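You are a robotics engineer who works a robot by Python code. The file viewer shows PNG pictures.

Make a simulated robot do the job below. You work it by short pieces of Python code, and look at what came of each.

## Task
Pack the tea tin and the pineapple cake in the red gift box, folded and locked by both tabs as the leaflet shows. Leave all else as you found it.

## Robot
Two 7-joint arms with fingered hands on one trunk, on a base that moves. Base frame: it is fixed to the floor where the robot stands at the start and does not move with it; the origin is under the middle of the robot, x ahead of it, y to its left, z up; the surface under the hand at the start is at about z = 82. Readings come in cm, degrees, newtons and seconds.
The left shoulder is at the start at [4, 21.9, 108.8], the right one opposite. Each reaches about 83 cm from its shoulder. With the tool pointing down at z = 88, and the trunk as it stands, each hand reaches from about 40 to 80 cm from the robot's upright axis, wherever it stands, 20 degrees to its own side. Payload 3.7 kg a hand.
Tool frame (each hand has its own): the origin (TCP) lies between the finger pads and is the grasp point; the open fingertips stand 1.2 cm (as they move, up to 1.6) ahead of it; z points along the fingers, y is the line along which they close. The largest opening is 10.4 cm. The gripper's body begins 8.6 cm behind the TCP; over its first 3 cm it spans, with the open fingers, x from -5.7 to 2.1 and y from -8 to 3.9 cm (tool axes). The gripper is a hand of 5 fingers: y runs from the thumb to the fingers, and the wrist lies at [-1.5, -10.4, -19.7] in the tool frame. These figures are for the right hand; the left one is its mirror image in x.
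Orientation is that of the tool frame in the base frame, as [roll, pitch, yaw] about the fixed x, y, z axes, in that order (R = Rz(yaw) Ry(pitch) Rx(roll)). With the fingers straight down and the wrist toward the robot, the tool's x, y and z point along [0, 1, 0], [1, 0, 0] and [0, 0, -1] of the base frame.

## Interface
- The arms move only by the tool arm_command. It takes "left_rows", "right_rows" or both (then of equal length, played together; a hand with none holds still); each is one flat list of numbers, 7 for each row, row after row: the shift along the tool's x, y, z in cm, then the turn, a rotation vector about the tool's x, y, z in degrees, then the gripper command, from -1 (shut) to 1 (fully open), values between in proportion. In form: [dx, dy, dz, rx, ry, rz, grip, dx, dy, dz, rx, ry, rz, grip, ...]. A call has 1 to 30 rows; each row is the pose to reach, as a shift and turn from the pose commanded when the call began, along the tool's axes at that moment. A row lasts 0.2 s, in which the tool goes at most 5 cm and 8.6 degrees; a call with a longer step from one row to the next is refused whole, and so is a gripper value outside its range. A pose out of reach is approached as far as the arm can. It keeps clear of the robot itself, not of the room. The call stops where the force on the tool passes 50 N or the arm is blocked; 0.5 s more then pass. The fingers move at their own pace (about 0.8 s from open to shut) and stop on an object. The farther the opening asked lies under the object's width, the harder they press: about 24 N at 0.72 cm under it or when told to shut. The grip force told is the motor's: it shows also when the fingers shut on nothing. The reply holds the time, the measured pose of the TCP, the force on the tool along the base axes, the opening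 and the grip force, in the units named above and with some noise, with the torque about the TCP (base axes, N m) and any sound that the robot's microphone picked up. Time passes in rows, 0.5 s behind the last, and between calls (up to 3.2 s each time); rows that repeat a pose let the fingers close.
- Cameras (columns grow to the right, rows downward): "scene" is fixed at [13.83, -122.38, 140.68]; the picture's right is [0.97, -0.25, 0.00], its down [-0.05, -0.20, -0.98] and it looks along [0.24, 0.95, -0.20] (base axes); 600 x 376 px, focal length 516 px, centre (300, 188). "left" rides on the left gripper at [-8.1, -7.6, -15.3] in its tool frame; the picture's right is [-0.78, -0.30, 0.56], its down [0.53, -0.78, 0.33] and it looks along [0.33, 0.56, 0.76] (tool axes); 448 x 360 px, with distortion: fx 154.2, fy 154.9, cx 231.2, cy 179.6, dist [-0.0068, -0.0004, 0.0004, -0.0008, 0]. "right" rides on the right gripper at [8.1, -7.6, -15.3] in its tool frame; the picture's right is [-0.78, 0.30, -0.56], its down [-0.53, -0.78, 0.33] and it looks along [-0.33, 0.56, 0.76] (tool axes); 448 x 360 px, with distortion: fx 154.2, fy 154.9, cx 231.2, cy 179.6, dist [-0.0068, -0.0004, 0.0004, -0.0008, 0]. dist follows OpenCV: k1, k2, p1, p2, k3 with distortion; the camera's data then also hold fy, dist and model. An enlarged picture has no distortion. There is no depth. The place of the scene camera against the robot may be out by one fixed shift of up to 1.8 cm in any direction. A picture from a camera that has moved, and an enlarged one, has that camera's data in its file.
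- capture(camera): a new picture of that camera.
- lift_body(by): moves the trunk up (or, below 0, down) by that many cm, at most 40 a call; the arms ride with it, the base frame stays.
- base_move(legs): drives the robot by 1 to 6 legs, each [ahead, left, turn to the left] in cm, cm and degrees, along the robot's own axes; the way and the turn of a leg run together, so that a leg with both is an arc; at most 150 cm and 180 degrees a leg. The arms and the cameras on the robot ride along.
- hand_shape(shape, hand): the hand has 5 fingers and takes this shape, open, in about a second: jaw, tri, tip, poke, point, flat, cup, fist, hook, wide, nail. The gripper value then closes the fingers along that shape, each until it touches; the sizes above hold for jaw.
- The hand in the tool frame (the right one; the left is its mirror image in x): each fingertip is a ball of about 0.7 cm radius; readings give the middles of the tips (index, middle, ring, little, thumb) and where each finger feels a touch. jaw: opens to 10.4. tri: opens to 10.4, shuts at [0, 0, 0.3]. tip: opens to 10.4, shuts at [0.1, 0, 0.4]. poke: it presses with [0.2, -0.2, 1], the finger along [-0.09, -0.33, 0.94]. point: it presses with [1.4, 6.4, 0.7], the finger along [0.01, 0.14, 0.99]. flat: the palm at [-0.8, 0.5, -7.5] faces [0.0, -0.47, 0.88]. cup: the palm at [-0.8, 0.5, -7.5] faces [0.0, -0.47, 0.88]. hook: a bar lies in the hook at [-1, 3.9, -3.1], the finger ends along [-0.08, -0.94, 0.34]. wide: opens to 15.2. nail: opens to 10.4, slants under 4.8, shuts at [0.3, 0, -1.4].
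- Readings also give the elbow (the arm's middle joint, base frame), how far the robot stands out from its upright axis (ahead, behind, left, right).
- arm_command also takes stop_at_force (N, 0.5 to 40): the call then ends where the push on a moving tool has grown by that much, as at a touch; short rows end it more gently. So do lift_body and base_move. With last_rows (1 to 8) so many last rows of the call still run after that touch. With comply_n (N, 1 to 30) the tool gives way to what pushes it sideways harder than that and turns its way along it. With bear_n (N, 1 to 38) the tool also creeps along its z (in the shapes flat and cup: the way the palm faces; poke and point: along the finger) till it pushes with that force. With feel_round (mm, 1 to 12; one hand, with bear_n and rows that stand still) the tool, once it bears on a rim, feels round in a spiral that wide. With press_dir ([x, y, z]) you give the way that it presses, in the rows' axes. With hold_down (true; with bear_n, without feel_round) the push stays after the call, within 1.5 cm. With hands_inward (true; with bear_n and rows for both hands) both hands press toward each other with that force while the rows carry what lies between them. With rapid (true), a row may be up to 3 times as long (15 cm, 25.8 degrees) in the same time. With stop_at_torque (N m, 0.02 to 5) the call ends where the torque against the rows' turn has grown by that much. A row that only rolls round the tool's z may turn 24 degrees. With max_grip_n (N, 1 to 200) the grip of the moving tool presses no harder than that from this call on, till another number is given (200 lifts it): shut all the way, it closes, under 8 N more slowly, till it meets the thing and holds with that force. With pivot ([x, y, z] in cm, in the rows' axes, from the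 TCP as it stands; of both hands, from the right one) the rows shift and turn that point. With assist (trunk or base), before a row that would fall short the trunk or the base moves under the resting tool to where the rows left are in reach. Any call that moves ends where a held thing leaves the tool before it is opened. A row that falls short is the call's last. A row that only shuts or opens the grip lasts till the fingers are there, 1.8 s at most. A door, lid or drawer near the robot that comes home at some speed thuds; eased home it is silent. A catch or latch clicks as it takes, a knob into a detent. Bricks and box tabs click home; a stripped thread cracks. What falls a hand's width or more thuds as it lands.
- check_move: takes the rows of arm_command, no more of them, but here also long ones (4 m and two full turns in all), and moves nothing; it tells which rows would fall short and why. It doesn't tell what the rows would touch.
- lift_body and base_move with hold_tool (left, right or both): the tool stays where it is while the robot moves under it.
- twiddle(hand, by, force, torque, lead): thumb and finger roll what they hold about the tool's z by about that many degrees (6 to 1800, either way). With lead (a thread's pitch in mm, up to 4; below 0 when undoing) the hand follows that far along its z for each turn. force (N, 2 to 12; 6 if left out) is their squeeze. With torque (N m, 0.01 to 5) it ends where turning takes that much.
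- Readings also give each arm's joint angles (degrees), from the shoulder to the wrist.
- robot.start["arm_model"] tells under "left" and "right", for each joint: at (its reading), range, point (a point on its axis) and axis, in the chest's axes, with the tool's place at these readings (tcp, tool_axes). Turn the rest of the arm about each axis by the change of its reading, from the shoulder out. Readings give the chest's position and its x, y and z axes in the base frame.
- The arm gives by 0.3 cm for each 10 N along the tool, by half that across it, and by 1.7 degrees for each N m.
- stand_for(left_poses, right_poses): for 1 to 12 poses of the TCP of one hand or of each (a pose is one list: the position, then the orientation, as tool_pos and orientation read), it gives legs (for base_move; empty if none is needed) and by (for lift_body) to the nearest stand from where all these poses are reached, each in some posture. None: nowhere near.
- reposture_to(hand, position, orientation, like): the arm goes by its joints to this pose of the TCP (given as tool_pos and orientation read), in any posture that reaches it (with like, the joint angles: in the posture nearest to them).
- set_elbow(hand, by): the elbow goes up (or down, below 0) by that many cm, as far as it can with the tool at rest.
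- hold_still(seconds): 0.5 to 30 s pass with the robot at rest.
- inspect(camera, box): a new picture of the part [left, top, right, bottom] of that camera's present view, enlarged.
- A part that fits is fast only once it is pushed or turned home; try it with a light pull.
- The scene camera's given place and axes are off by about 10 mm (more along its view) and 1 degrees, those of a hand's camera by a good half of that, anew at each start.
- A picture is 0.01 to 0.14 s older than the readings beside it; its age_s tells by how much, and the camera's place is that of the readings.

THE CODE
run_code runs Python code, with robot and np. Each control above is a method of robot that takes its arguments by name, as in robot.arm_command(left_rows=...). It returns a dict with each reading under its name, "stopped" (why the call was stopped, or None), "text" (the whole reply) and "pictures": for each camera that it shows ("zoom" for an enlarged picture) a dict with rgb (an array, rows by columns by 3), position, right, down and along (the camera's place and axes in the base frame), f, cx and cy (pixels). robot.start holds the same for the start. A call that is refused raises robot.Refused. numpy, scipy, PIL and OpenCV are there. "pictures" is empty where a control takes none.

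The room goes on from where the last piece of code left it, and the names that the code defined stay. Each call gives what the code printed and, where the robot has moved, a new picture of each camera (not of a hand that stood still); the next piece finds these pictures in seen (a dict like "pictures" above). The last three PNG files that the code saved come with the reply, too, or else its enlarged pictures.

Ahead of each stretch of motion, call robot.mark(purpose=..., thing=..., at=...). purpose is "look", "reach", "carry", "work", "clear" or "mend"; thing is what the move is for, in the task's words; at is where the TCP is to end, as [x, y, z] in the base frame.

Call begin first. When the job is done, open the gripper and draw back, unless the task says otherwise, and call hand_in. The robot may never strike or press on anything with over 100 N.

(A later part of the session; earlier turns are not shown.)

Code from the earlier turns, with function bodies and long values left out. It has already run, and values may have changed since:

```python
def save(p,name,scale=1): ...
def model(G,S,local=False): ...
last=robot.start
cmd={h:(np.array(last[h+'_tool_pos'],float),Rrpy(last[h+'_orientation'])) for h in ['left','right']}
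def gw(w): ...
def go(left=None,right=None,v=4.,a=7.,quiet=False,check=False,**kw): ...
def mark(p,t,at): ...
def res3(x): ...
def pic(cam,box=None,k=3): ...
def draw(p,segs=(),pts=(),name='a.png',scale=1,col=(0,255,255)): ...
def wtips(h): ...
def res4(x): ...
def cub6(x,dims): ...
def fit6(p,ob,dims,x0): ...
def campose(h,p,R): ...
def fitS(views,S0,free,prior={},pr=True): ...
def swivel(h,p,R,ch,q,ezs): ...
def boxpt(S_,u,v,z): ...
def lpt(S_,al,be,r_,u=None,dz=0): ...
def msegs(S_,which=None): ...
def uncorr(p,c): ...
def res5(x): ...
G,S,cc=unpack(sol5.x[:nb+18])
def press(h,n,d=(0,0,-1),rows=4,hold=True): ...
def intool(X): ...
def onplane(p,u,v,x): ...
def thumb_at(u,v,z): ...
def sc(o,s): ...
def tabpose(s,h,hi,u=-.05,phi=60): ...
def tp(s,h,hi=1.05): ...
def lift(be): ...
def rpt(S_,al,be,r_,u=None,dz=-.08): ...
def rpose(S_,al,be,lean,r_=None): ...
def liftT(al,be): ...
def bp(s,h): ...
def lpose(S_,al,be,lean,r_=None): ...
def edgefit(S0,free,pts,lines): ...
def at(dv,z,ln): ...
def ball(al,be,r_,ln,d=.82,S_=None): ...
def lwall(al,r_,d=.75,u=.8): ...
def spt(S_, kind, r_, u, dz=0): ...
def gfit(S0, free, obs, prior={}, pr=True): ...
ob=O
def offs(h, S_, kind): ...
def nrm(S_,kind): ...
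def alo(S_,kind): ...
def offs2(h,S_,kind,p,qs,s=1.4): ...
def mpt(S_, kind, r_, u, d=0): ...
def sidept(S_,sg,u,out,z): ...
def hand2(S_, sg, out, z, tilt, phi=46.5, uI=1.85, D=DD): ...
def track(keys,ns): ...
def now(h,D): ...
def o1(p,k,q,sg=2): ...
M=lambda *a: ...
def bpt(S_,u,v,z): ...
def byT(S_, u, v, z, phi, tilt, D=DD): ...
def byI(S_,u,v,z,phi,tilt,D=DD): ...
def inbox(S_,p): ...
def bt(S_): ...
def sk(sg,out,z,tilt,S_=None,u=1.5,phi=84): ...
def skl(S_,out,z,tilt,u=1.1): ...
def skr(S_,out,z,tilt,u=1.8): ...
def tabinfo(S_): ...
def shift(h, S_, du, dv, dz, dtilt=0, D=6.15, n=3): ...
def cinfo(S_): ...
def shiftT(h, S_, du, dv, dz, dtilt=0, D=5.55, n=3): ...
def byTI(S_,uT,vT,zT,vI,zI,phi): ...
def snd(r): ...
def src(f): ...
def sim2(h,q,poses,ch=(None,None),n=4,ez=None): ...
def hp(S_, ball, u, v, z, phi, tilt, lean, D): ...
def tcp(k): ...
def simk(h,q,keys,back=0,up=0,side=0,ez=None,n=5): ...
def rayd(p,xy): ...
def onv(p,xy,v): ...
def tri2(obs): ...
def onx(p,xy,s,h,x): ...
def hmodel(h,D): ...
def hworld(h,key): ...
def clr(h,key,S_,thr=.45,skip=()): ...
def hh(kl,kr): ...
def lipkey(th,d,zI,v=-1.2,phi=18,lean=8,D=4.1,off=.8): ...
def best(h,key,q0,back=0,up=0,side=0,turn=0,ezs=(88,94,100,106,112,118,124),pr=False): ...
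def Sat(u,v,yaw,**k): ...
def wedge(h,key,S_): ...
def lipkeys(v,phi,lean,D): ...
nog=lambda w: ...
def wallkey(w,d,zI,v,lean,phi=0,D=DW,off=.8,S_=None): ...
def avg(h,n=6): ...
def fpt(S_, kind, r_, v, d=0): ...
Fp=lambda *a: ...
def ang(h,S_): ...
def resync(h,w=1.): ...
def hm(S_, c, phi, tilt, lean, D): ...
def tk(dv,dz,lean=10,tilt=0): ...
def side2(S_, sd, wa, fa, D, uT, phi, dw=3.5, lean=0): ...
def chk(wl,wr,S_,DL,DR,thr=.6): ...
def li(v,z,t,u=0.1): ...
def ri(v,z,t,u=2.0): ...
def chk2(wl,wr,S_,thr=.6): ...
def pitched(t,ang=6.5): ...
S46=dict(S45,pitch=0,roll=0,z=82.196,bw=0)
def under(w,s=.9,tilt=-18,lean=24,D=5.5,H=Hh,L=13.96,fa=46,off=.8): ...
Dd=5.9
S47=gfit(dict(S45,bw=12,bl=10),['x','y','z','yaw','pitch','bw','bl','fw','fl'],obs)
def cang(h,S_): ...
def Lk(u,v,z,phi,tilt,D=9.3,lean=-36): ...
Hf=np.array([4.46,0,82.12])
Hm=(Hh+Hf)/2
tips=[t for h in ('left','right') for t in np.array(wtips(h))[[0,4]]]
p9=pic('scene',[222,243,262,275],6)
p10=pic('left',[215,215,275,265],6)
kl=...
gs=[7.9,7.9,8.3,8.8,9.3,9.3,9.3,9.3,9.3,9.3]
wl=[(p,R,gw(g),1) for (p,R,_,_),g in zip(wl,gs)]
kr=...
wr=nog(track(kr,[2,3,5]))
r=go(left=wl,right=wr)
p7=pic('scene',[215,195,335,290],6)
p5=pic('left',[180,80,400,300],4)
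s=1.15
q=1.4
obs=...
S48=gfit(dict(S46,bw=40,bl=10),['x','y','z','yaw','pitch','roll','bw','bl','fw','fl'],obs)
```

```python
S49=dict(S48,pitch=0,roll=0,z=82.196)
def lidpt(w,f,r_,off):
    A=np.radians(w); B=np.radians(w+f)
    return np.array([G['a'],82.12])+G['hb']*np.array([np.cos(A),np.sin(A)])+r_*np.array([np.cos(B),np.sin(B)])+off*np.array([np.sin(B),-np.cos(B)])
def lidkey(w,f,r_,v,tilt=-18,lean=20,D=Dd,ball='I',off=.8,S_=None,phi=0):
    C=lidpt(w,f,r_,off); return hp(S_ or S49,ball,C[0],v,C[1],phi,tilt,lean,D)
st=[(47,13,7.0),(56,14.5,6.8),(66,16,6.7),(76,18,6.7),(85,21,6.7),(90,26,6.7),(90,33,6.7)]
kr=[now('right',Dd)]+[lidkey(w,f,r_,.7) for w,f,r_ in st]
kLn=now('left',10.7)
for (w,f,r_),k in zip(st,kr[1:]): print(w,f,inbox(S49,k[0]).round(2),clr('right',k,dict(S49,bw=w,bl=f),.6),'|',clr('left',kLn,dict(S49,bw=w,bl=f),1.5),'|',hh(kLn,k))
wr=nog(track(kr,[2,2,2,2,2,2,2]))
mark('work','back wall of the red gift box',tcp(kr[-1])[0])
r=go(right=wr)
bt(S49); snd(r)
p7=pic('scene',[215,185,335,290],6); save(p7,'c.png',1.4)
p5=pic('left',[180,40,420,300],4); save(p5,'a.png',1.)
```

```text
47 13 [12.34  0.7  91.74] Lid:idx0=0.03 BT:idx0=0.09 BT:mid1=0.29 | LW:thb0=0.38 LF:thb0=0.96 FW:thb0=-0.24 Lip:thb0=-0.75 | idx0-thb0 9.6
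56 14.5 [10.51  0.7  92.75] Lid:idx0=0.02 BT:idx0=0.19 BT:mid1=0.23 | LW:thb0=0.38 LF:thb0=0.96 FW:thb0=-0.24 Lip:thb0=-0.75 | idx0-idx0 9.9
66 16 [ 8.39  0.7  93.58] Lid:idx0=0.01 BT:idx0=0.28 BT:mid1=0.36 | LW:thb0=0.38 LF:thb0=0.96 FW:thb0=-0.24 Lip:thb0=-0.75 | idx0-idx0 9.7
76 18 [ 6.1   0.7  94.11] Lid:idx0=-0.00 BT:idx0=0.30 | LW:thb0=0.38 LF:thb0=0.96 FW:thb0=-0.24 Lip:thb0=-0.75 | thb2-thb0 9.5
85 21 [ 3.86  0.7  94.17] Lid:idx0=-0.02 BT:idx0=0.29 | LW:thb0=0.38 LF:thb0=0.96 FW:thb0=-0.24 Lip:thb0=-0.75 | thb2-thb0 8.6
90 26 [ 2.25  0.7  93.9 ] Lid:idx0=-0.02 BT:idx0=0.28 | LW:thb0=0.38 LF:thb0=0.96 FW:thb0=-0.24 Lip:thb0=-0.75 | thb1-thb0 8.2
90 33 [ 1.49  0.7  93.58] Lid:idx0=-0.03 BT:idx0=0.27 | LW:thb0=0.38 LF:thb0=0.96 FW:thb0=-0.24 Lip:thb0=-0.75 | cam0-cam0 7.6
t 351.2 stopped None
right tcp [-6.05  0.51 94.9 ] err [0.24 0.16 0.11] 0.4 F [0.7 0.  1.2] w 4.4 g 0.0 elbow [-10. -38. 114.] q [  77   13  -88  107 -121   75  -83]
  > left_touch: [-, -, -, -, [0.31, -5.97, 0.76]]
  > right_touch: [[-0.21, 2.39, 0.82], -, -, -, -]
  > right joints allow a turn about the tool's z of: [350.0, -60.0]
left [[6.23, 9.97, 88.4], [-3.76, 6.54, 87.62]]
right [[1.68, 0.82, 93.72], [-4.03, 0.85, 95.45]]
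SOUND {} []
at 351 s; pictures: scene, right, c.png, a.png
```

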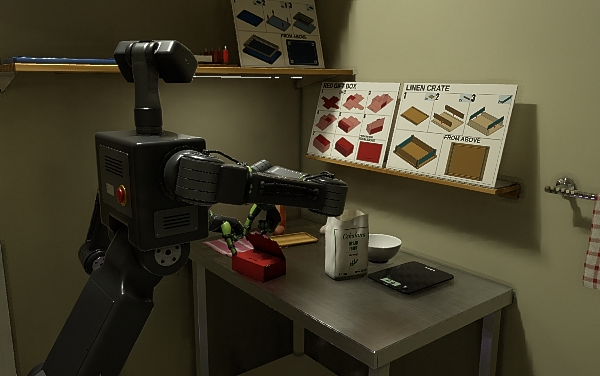

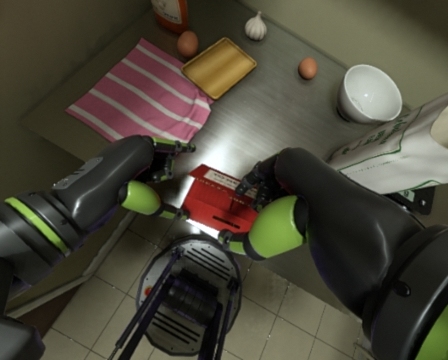

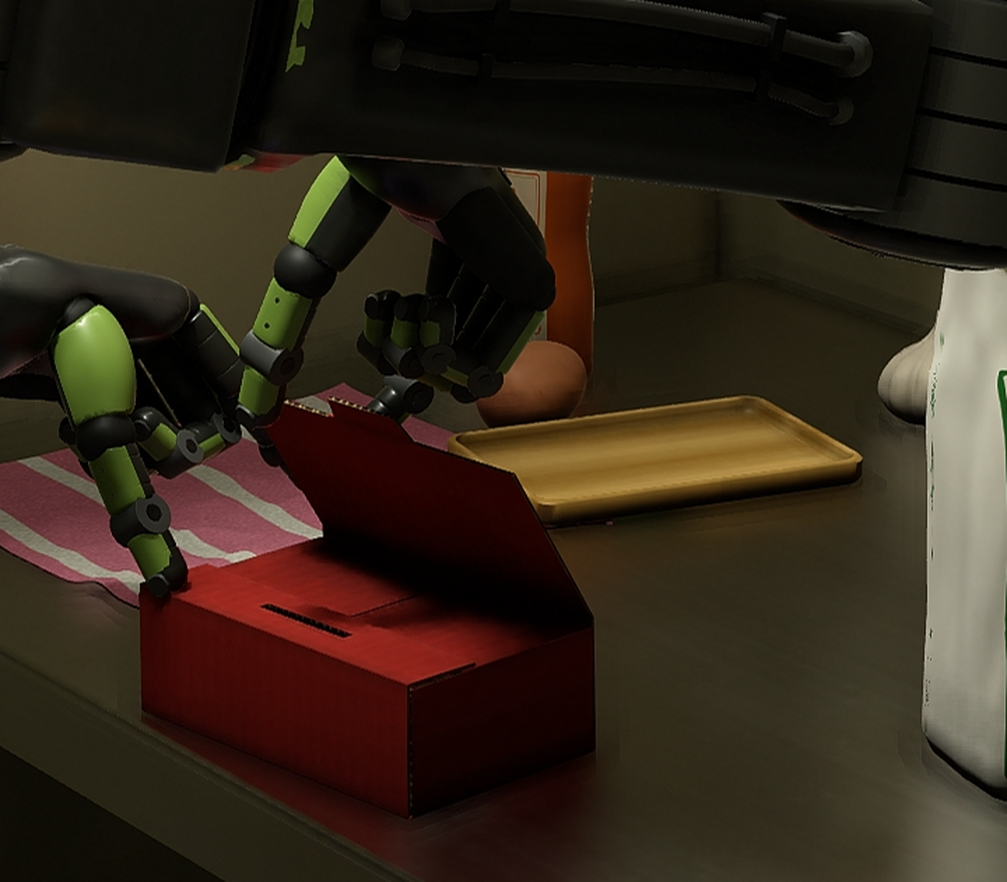

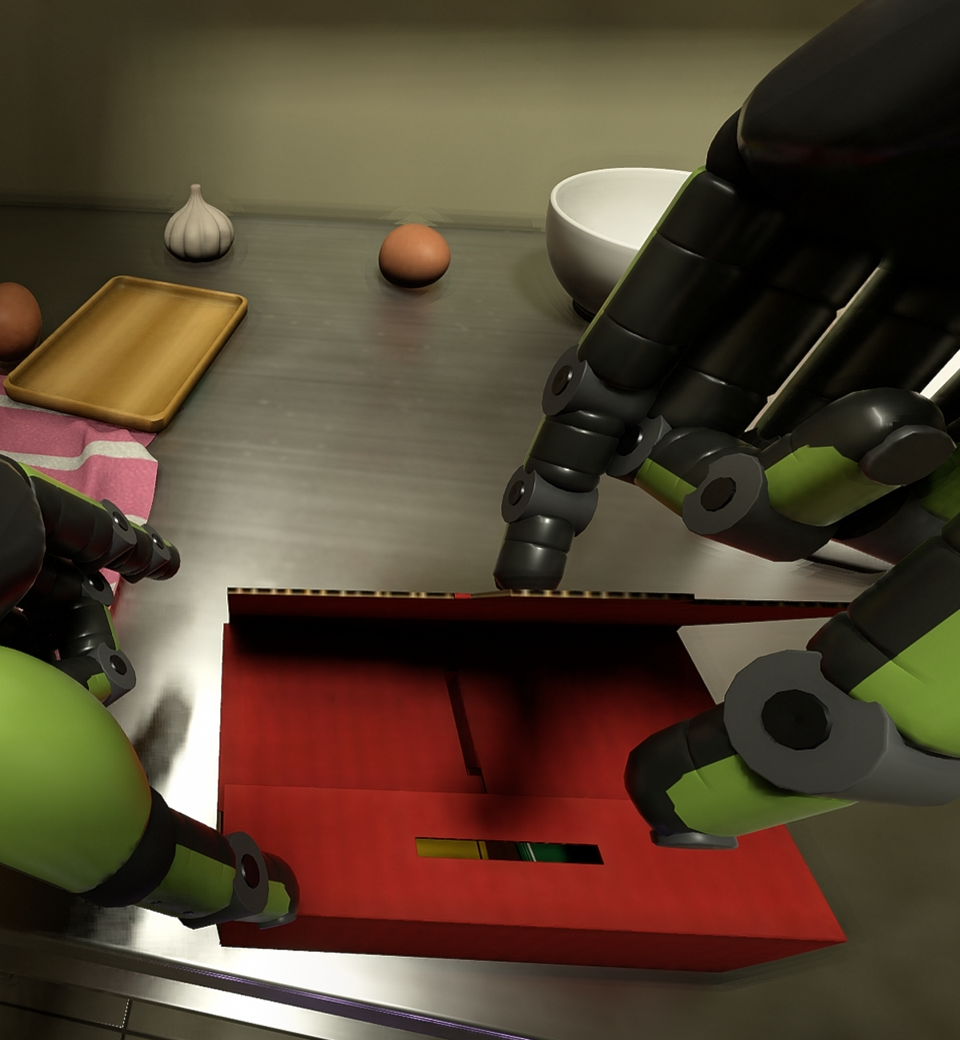

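```python
kr=[now('right',Dd),lidkey(90,18,6.6,.3,D=5.6),lidkey(78,17,6.3,-.9,D=5.0),lidkey(66,16.5,6.0,-2.3,D=4.3),lidkey(56,16,5.7,-3.3,D=3.6)]
kP=lidkey(56,16,5.7,-3.3,D=1.56,off=.78)
for (w,f),k in zip([(90,30),(90,18),(78,17),(66,16.5),(56,16),(56,16)],kr+[kP]): print(w,f,inbox(S49,k[0]).round(2),clr('right',k,dict(S49,bw=w,bl=f),.8))
wr=track(kr,[2,2,2,2])
gs=[4.5,4.1,4.1,3.5,3.5,2.8,2.8,2.2]
wr=[(p,R,gw(g),1) for (p,R,_,_),g in zip(wr,gs)]
pP,RP=tcp(kP)
wr+=[((wr[-1][0]+pP)/2,RP,gw(2.2),1),(pP,RP,-1,1),(pP,RP,-1,3)]
go(right=wr,check=True)
# left hand at the tab: reach test
def tabkey(pol,R_=1.2,v=.6,w=56,f=16,tilt=0,lean=-28,D=5.,phi=0,Hn=None,B=None):
    Hn=lidpt(w,f,G['lid'],0) if Hn is None else Hn; B=w+f if B is None else B
    a=np.radians(B+pol); C=Hn+R_*np.array([np.cos(a),np.sin(a)])
    return hp(S49,'I',C[0],v,C[1],phi,tilt,lean,D)
for pol in (-55,0,60,120):
    k=tabkey(pol); print(pol,inbox(S49,k[0]).round(2),clr('left',k,dict(S49,bw=56,bl=16,bt=max(0,pol+40)),.8),hh(k,kP))
simk('left',np.array(last['left_joint angles']),[kLn,tabkey(-55,v=9),tabkey(-55),tabkey(120)])
```

```text
90 30 [ 1.49  0.7  93.58] Lid:idx0=-0.38 BT:idx0=0.03
90 18 [ 3.19  0.3  94.05] Lid:idx0=-0.02 BT:idx0=0.36
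78 17 [ 5.84 -0.9  93.75] Lid:idx0=-0.01 BT:idx0=0.59 BT:mid1=0.71
66 16.5 [ 8.24 -2.3  92.9 ] Lid:idx0=0.01 BT:idx0=0.74
56 16 [10.01 -3.3  91.78] Lid:idx0=0.02 Lid:mid1=0.41 Lid:rng1=0.60
56 16 [ 9.99 -3.3  91.78] Lid:thb0=-0.02 Lid:idx0=-0.00 Lid:mid0=0.50 Lid:rng1=0.80
13 rows every row is in reach
right fingertips at the last pose, as now bent (base frame): [[50.3, 33.3, 91.2], [50.2, 30.3, 96.4], [50.9, 28.6, 96.7], [51.6, 27.6, 96.9], [45.5, 30.4, 93.0]]
-55 [10.92  0.6  93.99] Lid:idx0=0.40 BT:idx0=0.22 cam0-cam0 2.7
0 [10.15  0.6  94.78] Lid:idx0=0.37 BT:idx0=-0.03 idx0-idx0 3.4
60 [ 8.97  0.6  94.53] Lid:idx0=0.38 BT:idx0=-0.07 idx0-thb0 3.0
120 [ 8.6   0.6  93.39] Lid:idx0=0.07 BT:idx0=-0.04 idx0-thb0 2.6
0 [-19.  12.   1. 135.  12. -61.  47.] err 0.0 elbow [-49.  18.  91.] wrist [-22.  14. 102.]
1 [ 12.  28.  -1. 122.  40. -83.  38.] err 0.0 elbow [-33.  26.  94.] wrist [-10.  19. 111.]
2 [ 18.  19. -14. 122.  27. -86.  45.] err 0.0 elbow [-29.  21.  93.] wrist [ -9.  11. 111.]
3 [ 14.  20. -14. 126.  25. -86.  47.] err 0.0 elbow [-31.  22.  92.] wrist [-11.  11. 110.]
at 351 s; pictures: scene
```

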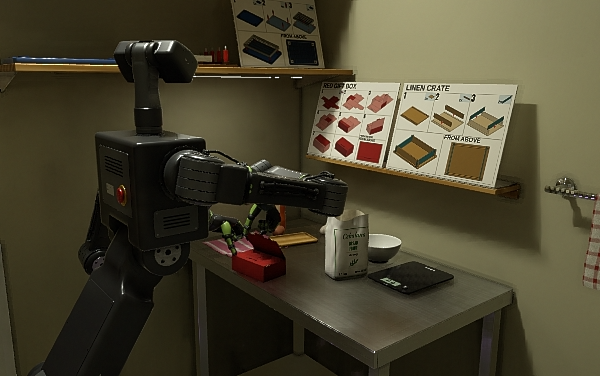

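```python
mark('reach','lid of the red gift box',pP)
r=go(right=wr,max_grip_n=12)
bt(S49); snd(r)
p7=pic('scene',[215,185,335,290],6); save(p7,'c.png',1.4)
p5=pic('left',[220,70,380,220],6); save(p5,'a.png',1.)
p6=pic('right',[150,130,300,290],6); save(p6,'b.png',1.)
```

```text
t 354.3 stopped None
right tcp [ 4.8  -2.05 92.38] err [0.07 0.08 0.06] 0.4 F [ 0.7 -0.1  1.1] w 0.0 g 6.9 elbow [-10. -38. 114.] q [  76   13  -86   84 -114   66 -105]
  > left_mean force: [-1.56, -0.91, 9.84]
  > left_touch: [-, -, -, -, [0.31, -5.83, 0.86]]
  > right_mean force: [0.3, -0.11, 0.08]
  > right_touch: [[0.06, 0.04, 0.48], -, -, -, [-0.01, -0.16, 0.26]]
  > right joints allow a turn about the tool's z of: [80.0, -40.0]
left [[6.23, 9.96, 88.35], [-3.77, 6.4, 87.75]]
right [[9.85, -3.08, 91.77], [8.56, -3.27, 92.41]]
SOUND {} []
at 354 s; pictures: scene, right, left, c.png, a.png, b.png
```

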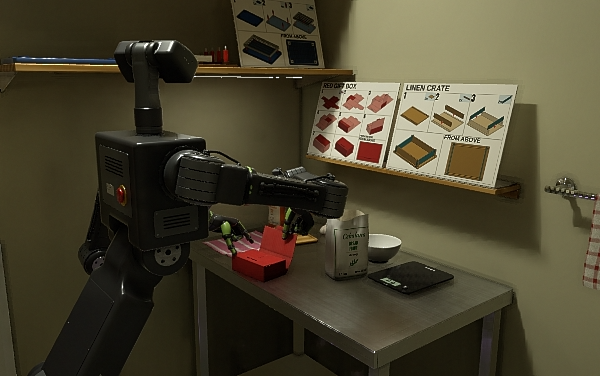

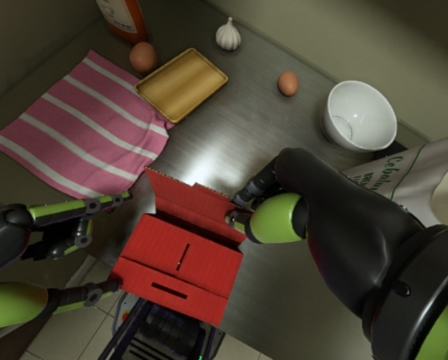

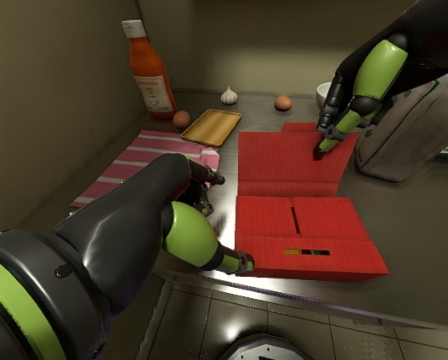

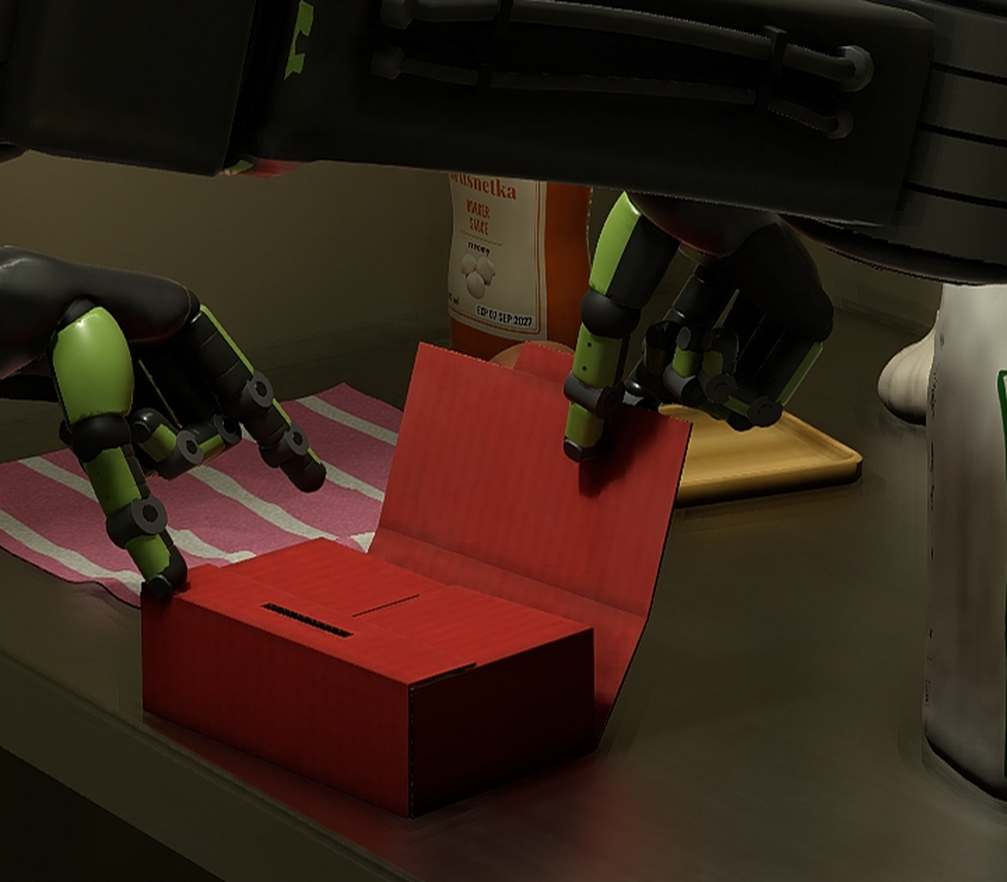

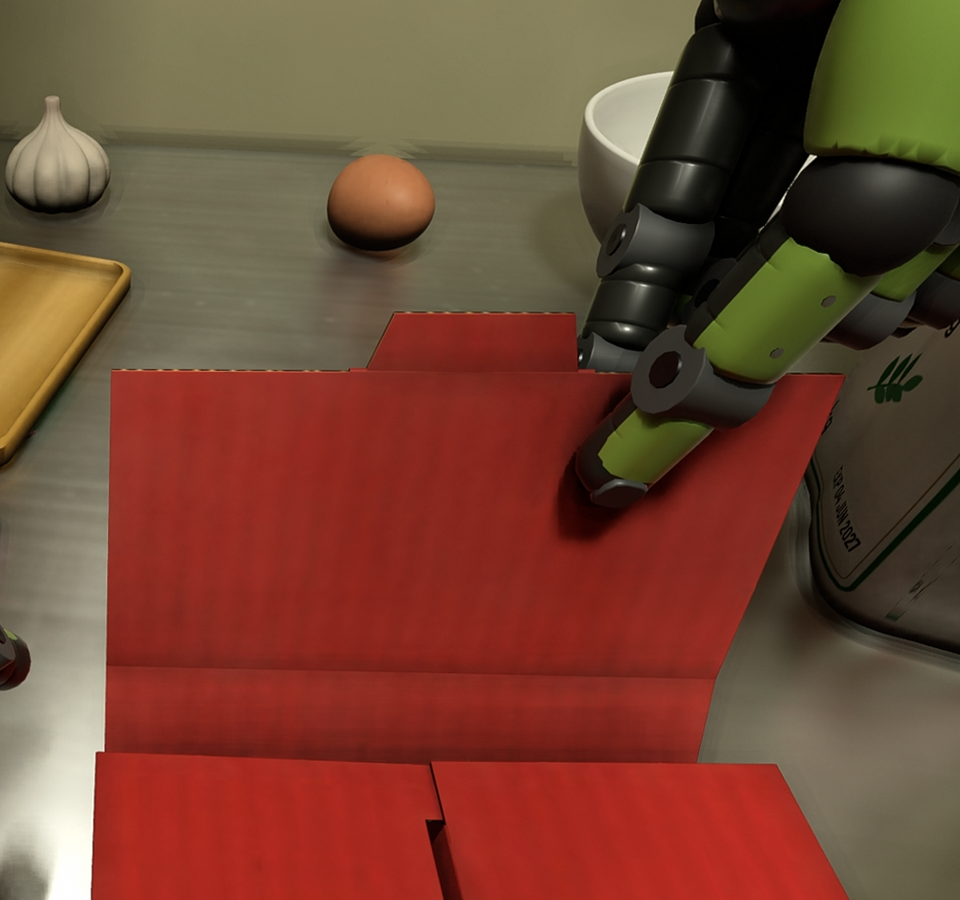

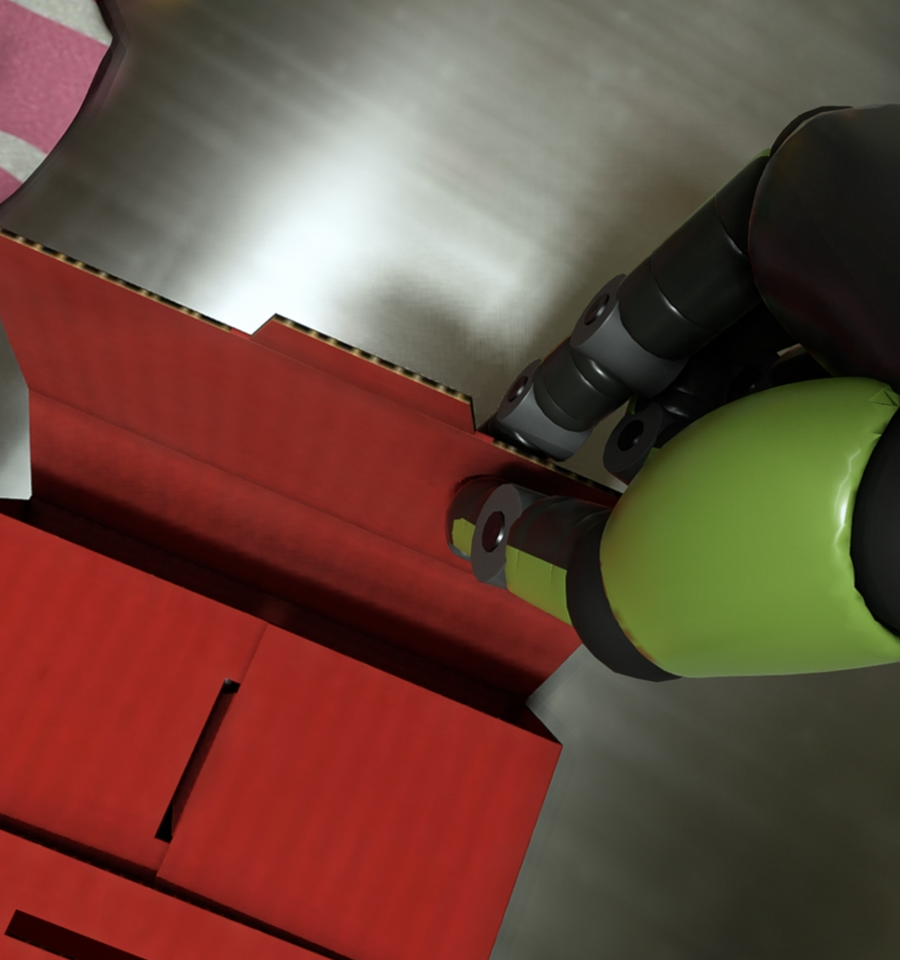

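```python
s=1.; q=1.4
obs=[ob(p5,'LidL',(112,371),s),ob(p5,'LidR',(843,376),s),ob(p5,'BTtL',(394,314),s),ob(p5,'BTtR',(574,315),s),ob(p5,'RWB',(776,765),s),ob(p5,'LWB',(97,752),s),ob(p5,'BWR',(713,680),s),ob(p5,'BWL',(108,666),s),
 ob(p6,'BTtL',(272,319),s),ob(p6,'BTtR',(469,404),s),ob(p6,'RWB',(562,744),s),ob(p6,'BWL',(29,388),s),ob(p6,'BWR',(582,646),s),
 ob(p7,'LidR',(690,421),q),ob(p7,'LidL',(419,343),q),ob(p7,'RWB',(593,629),q),ob(p7,'FWR',(411,686),q),ob(p7,'FFR',(411,817),q),ob(p7,'FFL',(143,711),q),ob(p7,'FBR',(597,750),q),ob(p7,'BWR',(644,619),q),ob(p7,'BTtL',(528,341),q),ob(p7,'LWB',(322,538),q)]
S50=gfit(dict(S49,bw=56,bl=16),['x','y','yaw','bw','bl','bt'],obs)
for nm,a5,a6 in [('tipL',(394,314),(272,319)),('tipR',(574,315),(469,404)),('baseL',(367,370),(252,337)),('baseR',(578,371),(474,433))]:
    X,e=tri2([(p5,a5,1),(p6,a6,1)]); print(nm,inbox(S50,X).round(2),e)
for k in ['BTtL','BTtR','BTbL','BTbR']: print(k,inbox(S50,model(G,S50)[k]).round(2))
print(lidpt(S50['bw'],S50['bl'],G['lid'],0)); bt(S50)
print([l for l in last['text'].split('\n') if 'grip' in l])
```

```text
x=38.41 y=29.84 yaw=31.49 bw=55.72 bl=16.89 bt=-2.63 | centre [-4.95e+00 -6.00e-02  8.22e+01] turn 8.0 [1.0, -0.5, 2.7, -2.0, 1.9, -0.1, 1.3, -0.6, -0.7, 1.6, 0.0, 3.5, 2.6, -5.4, 0.1, -3.0, -3.8, -0.6, -4.8, -2.4, -7.2, 1.1, -2.7, -0.4, 8.2, -16.5, 1.6, 1.9, -0.1, -0.1, -1.3, 1.2, 0.4, -0.9, 0.4, 1.6, -0.4, -0.7, -2.5, 2.0, 3.1, 0.2, -0.5, 1.4, -2.8, 0.5]
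tipL [10.17  1.78 94.75] [0.06, 0.06]
tipR [10.15 -1.88 94.75] [0.08, 0.08]
baseL [ 9.9   2.13 93.61] [0.06, 0.06]
baseR [ 9.85 -2.27 93.65] [0.05, 0.05]
BTtL [10.12  1.8  94.81]
BTtR [10.12 -1.8  94.81]
BTbL [ 9.72  2.18 93.73]
BTbR [ 9.72 -2.18 93.73]
[ 9.72056411 93.64986852]
left [[6.18, 9.97, 88.35], [-3.82, 6.41, 87.75]]
right [[9.8, -3.07, 91.77], [8.51, -3.26, 92.41]]
['left_gripper_force: 0.1', 'right_gripper_force: 6.9']
at 354 s; pictures: none, as the robot has not moved
```

```python
S49=S50.copy()
Hn=np.array([9.8,93.63]); Bl=72.6
def tk(pol,R_=1.2,v=.5,D=5.): return tabkey(pol,R_,v,tilt=3,lean=-34,D=D,Hn=Hn,B=Bl)
Tn=inbox(S49,kLn[0]-kLn[1][:,1]*10.7); an=cang('left',S49); print(Tn.round(2),an.round(1))
kl=[kLn,hp(S49,'T',Tn[0],Tn[1]+.2,89.3,an[0],an[1],-36,10.7),hp(S49,'I',8.3,10.3,92.8,15,5,-36,9),hp(S49,'I',11.2,7.5,95.2,6,3,-35,6),hp(S49,'I',11.7,3.3,94.7,0,3,-34,5),tk(-52,1.4)]
wl=track(kl,[2,3,3,2,2])
Sx=dict(S49,fw=70,fl=85)
chk2(wl,[(*cmd['right'],gw(.16),1)],Sx,.7)
go(left=wl,check=True)
```

```text
[-3.75  6.66 87.1 ] [ 20.1   6.  -36. ]
0 Lip:thb0=-0.64 | Lid:idx0=-0.02 Lid:thb0=-0.00 Lid:mid0=0.49 | idx0-thb0 12.8
1 Lip:thb0=0.36 | Lid:idx0=-0.02 Lid:thb0=-0.00 Lid:mid0=0.49 | idx0-thb0 12.7
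2  | Lid:idx0=-0.02 Lid:thb0=-0.00 Lid:mid0=0.49 | idx0-thb0 12.4
3  | Lid:idx0=-0.02 Lid:thb0=-0.00 Lid:mid0=0.49 | idx0-thb0 12.2
4  | Lid:idx0=-0.02 Lid:thb0=-0.00 Lid:mid0=0.49 | idx0-thb0 12.1
5  | Lid:idx0=-0.02 Lid:thb0=-0.00 Lid:mid0=0.49 | cam0-cam0 11.3
6 Lid:idx0=0.40 | Lid:idx0=-0.02 Lid:thb0=-0.00 Lid:mid0=0.49 | cam0-cam0 9.9
7  | Lid:idx0=-0.02 Lid:thb0=-0.00 Lid:mid0=0.49 | cam0-cam0 8.5
8  | Lid:idx0=-0.02 Lid:thb0=-0.00 Lid:mid0=0.49 | cam0-cam0 6.9
9  | Lid:idx0=-0.02 Lid:thb0=-0.00 Lid:mid0=0.49 | cam0-cam0 5.3
10 BT:idx0=0.57 | Lid:idx0=-0.02 Lid:thb0=-0.00 Lid:mid0=0.49 | idx0-idx0 4.4
11 Lid:idx0=0.67 BT:idx0=0.39 | Lid:idx0=-0.02 Lid:thb0=-0.00 Lid:mid0=0.49 | idx0-idx0 2.9
12 rows every row is in reach
left fingertips at the last pose, as now bent (base frame): [[50.0, 37.4, 94.1], [43.2, 37.4, 97.7], [42.0, 38.8, 97.3], [41.2, 39.9, 97.2], [40.9, 31.9, 93.8]]
at 354 s; pictures: scene
```

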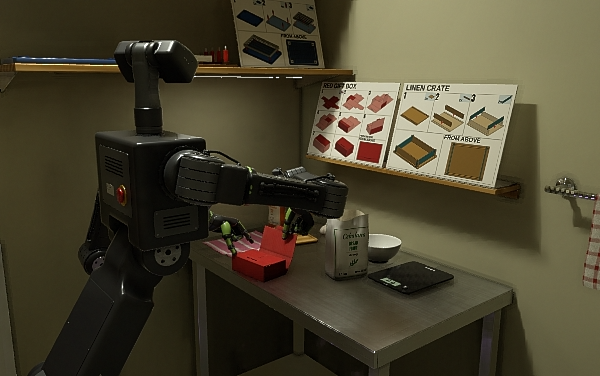

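```python
kl[2]=hp(S49,'I',8.5,10.7,93.6,15,5,-36,9); kl[3]=hp(S49,'I',11.3,7.7,95.6,6,3,-35,6)
wl=track(kl,[2,3,3,2,2])
mark('reach','lid tab of the red gift box',tcp(kl[-1])[0])
r=go(left=wl)
bt(S49); snd(r)
p7=pic('scene',[215,185,335,290],6); save(p7,'c.png',1.4)
p5=pic('left',[170,130,300,260],6); save(p5,'a.png',1.25)
p6=pic('right',[150,130,280,260],6); save(p6,'b.png',1.25)
```

```text
t 357.2 stopped None
left tcp [ 3.52  1.78 94.12] err [ 0.04 -0.03 -0.14] 0.2 F [-1.4 -0.4  0. ] w 3.54 g 0.1 elbow [-32.  21.  92.] q [ 13  18 -10 122  29 -78  43]
  > right_touch: [[0.21, -0.13, 0.5], -, -, -, [-0.02, -0.19, 0.27]]
  > left joints allow a turn about the tool's z of: [220.0, -50.0]
left [[11.01, 0.4, 93.96], [6.22, 0.52, 93.7]]
right [[9.61, -2.94, 91.92], [8.55, -3.23, 92.36]]
SOUND {} []
at 357 s; pictures: scene, left, c.png, a.png, b.png
```

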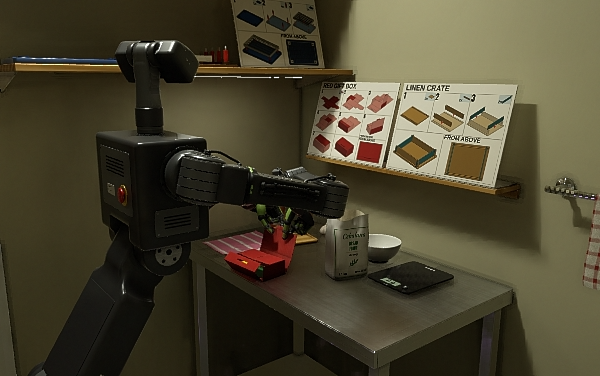

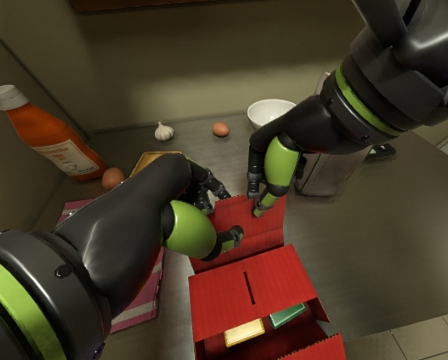

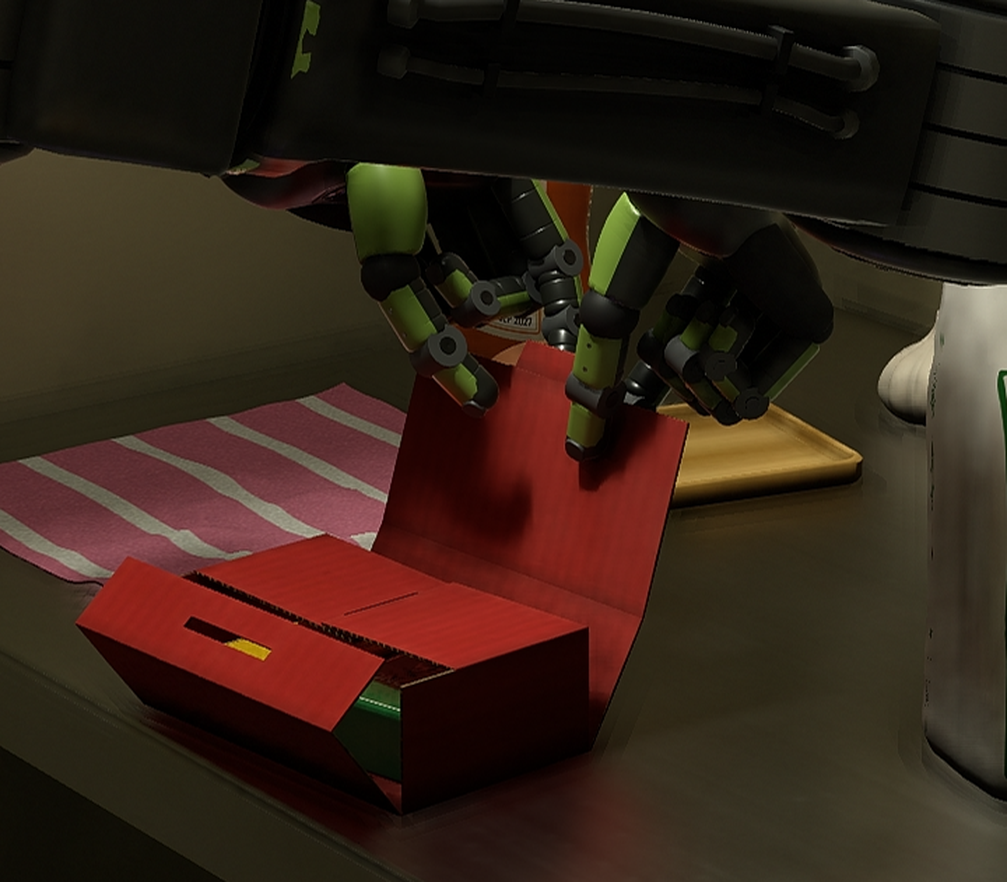

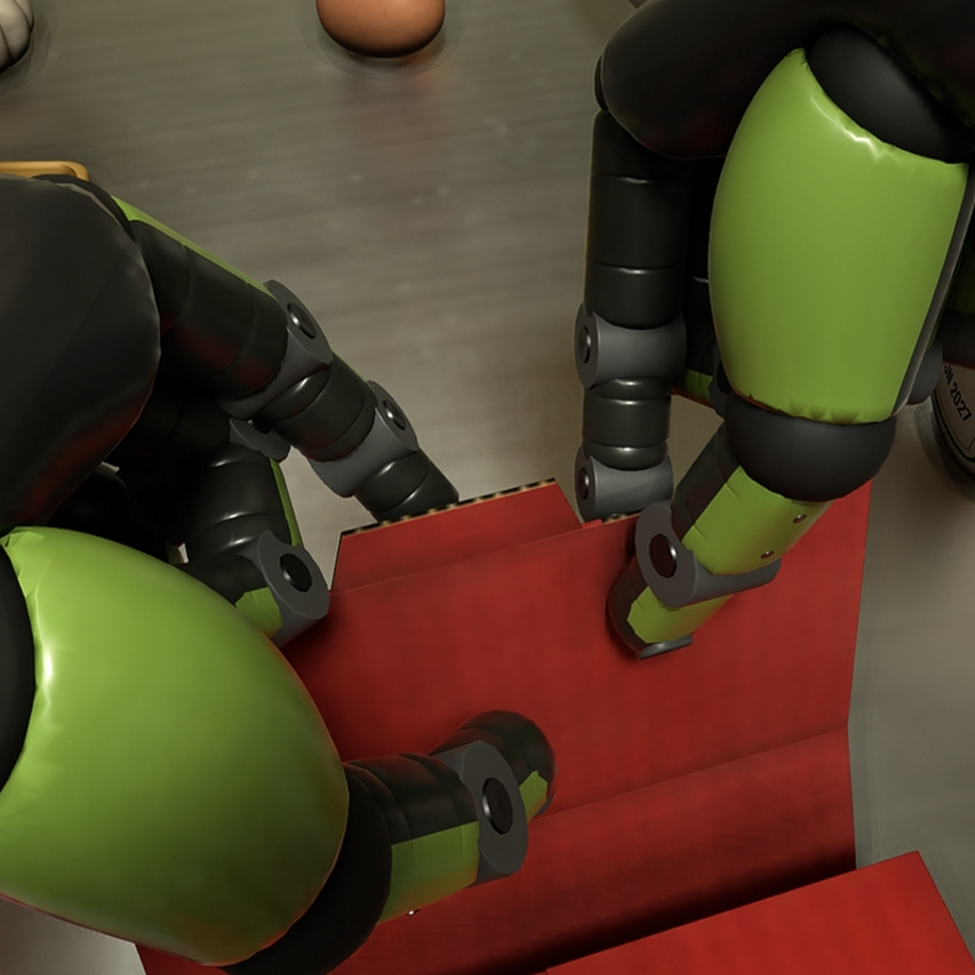

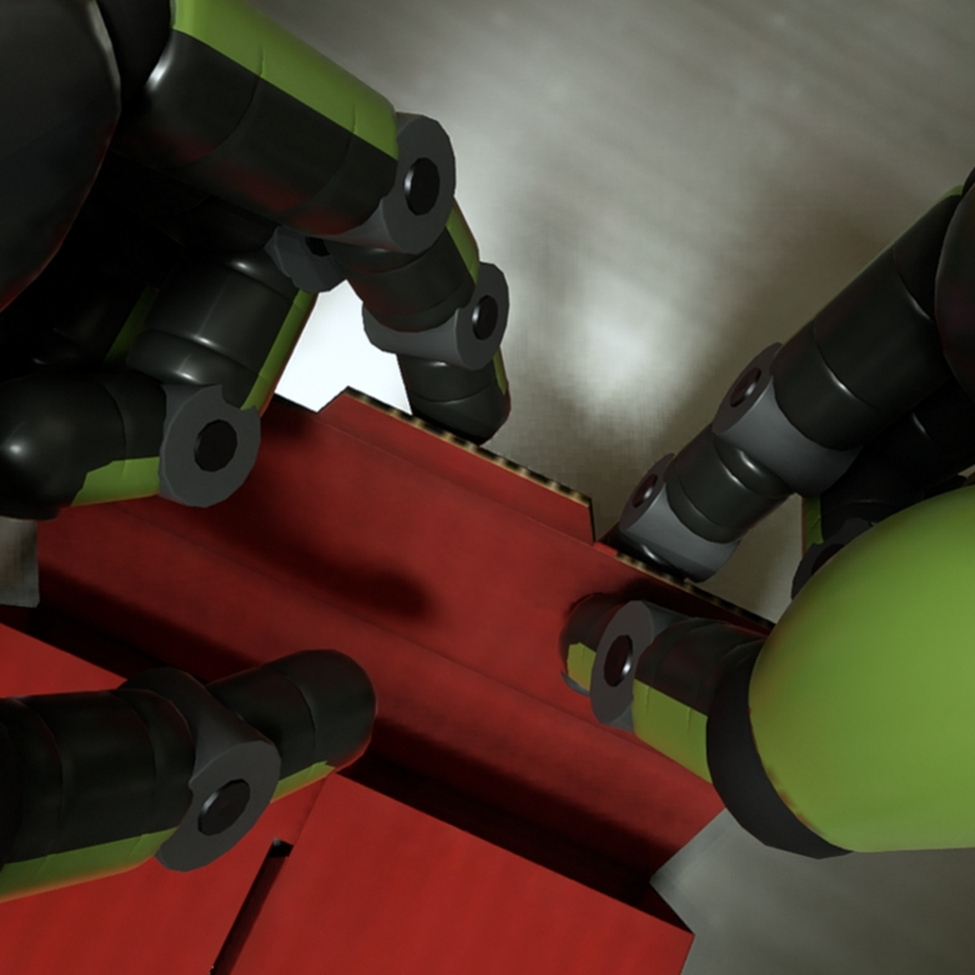

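```python
s=1.25
for nm,a5,a6 in [('tipL',(341,537),(345,391)),('tipR',(555,483),(589,505)),('baseL',(333,591),(319,413)),('baseR',(582,523),(595,543))]:
    X,e=tri2([(p5,a5,s),(p6,a6,s)]); print(nm,inbox(S49,X).round(2),e)
X,e=tri2([(p5,(500,765),s),(p6,(321,705),s)]); print('L thumb ball',inbox(S49,X).round(2),e)
bt(S49); print([l for l in last['text'].split('\n') if 'grip' in l or 'fingertips' in l])
tips=[t for h in ('left','right') for t in np.array(wtips(h))[[0,4]]]
draw(p5,[],tips,'a.png',1.25); draw(p6,[],tips,'b.png',1.25)
```

```text
tipL [10.44  1.81 94.6 ] [0.1, 0.1]
tipR [10.28 -1.87 94.62] [0.1, 0.1]
baseL [10.19  2.18 93.4 ] [0.09, 0.09]
baseR [ 9.96 -2.26 93.63] [0.09, 0.09]
L thumb ball [ 6.47  0.42 93.43] [0.08, 0.08]
left [[11.01, 0.4, 93.96], [6.22, 0.52, 93.7]]
right [[9.61, -2.94, 91.92], [8.55, -3.23, 92.36]]
['left_gripper_force: 0.1', 'left_fingertips: [[-0.04, 2.36, 0.37], [0.9, -0.41, -4.79], [2.49, -0.74, -5.55], [3.59, -0.83, -6.26], [0.05, -2.44, 0.32]]', 'right_gripper_force: 11.9', 'right_fingertips: [[0.22, 0.31, 0.43], [-0.78, -0.23, -5.83], [-2.54, -0.46, -6.47], [-3.66, -0.64, -7.1], [-0.02, -0.83, 0.25]]']
at 357 s; pictures: a.png, b.png
```

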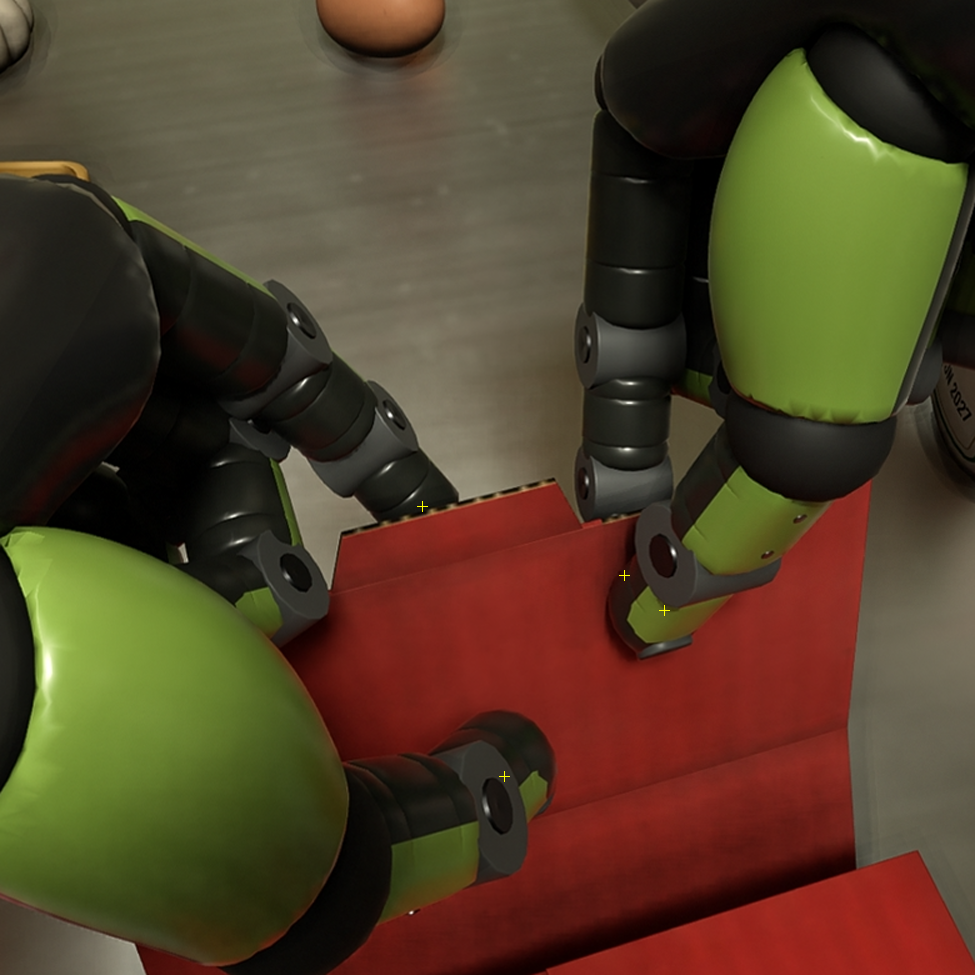

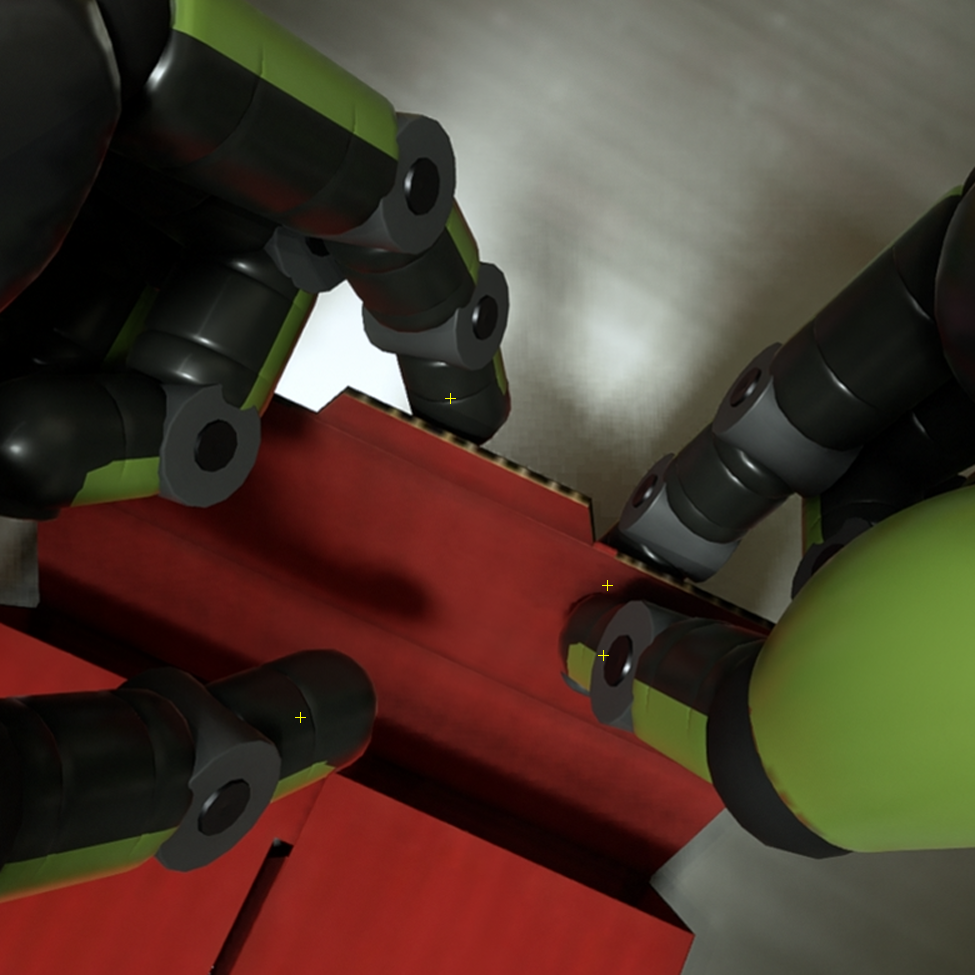

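```python
Hn=np.array([9.83+.08,93.66+.1])
ks=[now('left',5.)]+[tk(p,1.22) for p in (-38,-22,-6,10,26,42,57,72,86,99,110)]
wl=nog(track(ks,[1]*11))
mark('work','lid tab of the red gift box',tcp(ks[-1])[0])
r=go(left=wl)
bt(S49); snd(r)
p7=pic('scene',[255,205,315,255],6); save(p7,'c.png',2.6)
p5=pic('left',[180,130,310,260],6); save(p5,'a.png',1.25)
p6=pic('right',[150,130,280,260],6); save(p6,'b.png',1.25)
```

```text
t 359.8 stopped None
left tcp [ 1.09  1.49 93.73] err [ 0.01  0.01 -0.12] 0.2 F [1.1 0.7 0.1] w 3.6 g 0.1 elbow [-34.  21.  91.] q [  8  18 -10 127  28 -79  44]
  > left_touch: [[-0.22, 1.98, 0.42], -, -, -, -]
  > right_touch: [[0.08, -0.17, 0.31], -, [-3.2, 0.91, -3.68], -, [-0.15, -0.22, 0.37]]
  > left joints allow a turn about the tool's z of: [220.0, -50.0]
left [[8.71, 0.41, 93.54], [3.67, 0.51, 93.35]]
right [[9.53, -2.91, 92.06], [8.58, -3.55, 92.36]]
SOUND {} []
at 360 s; pictures: scene, left, c.png, a.png, b.png
```

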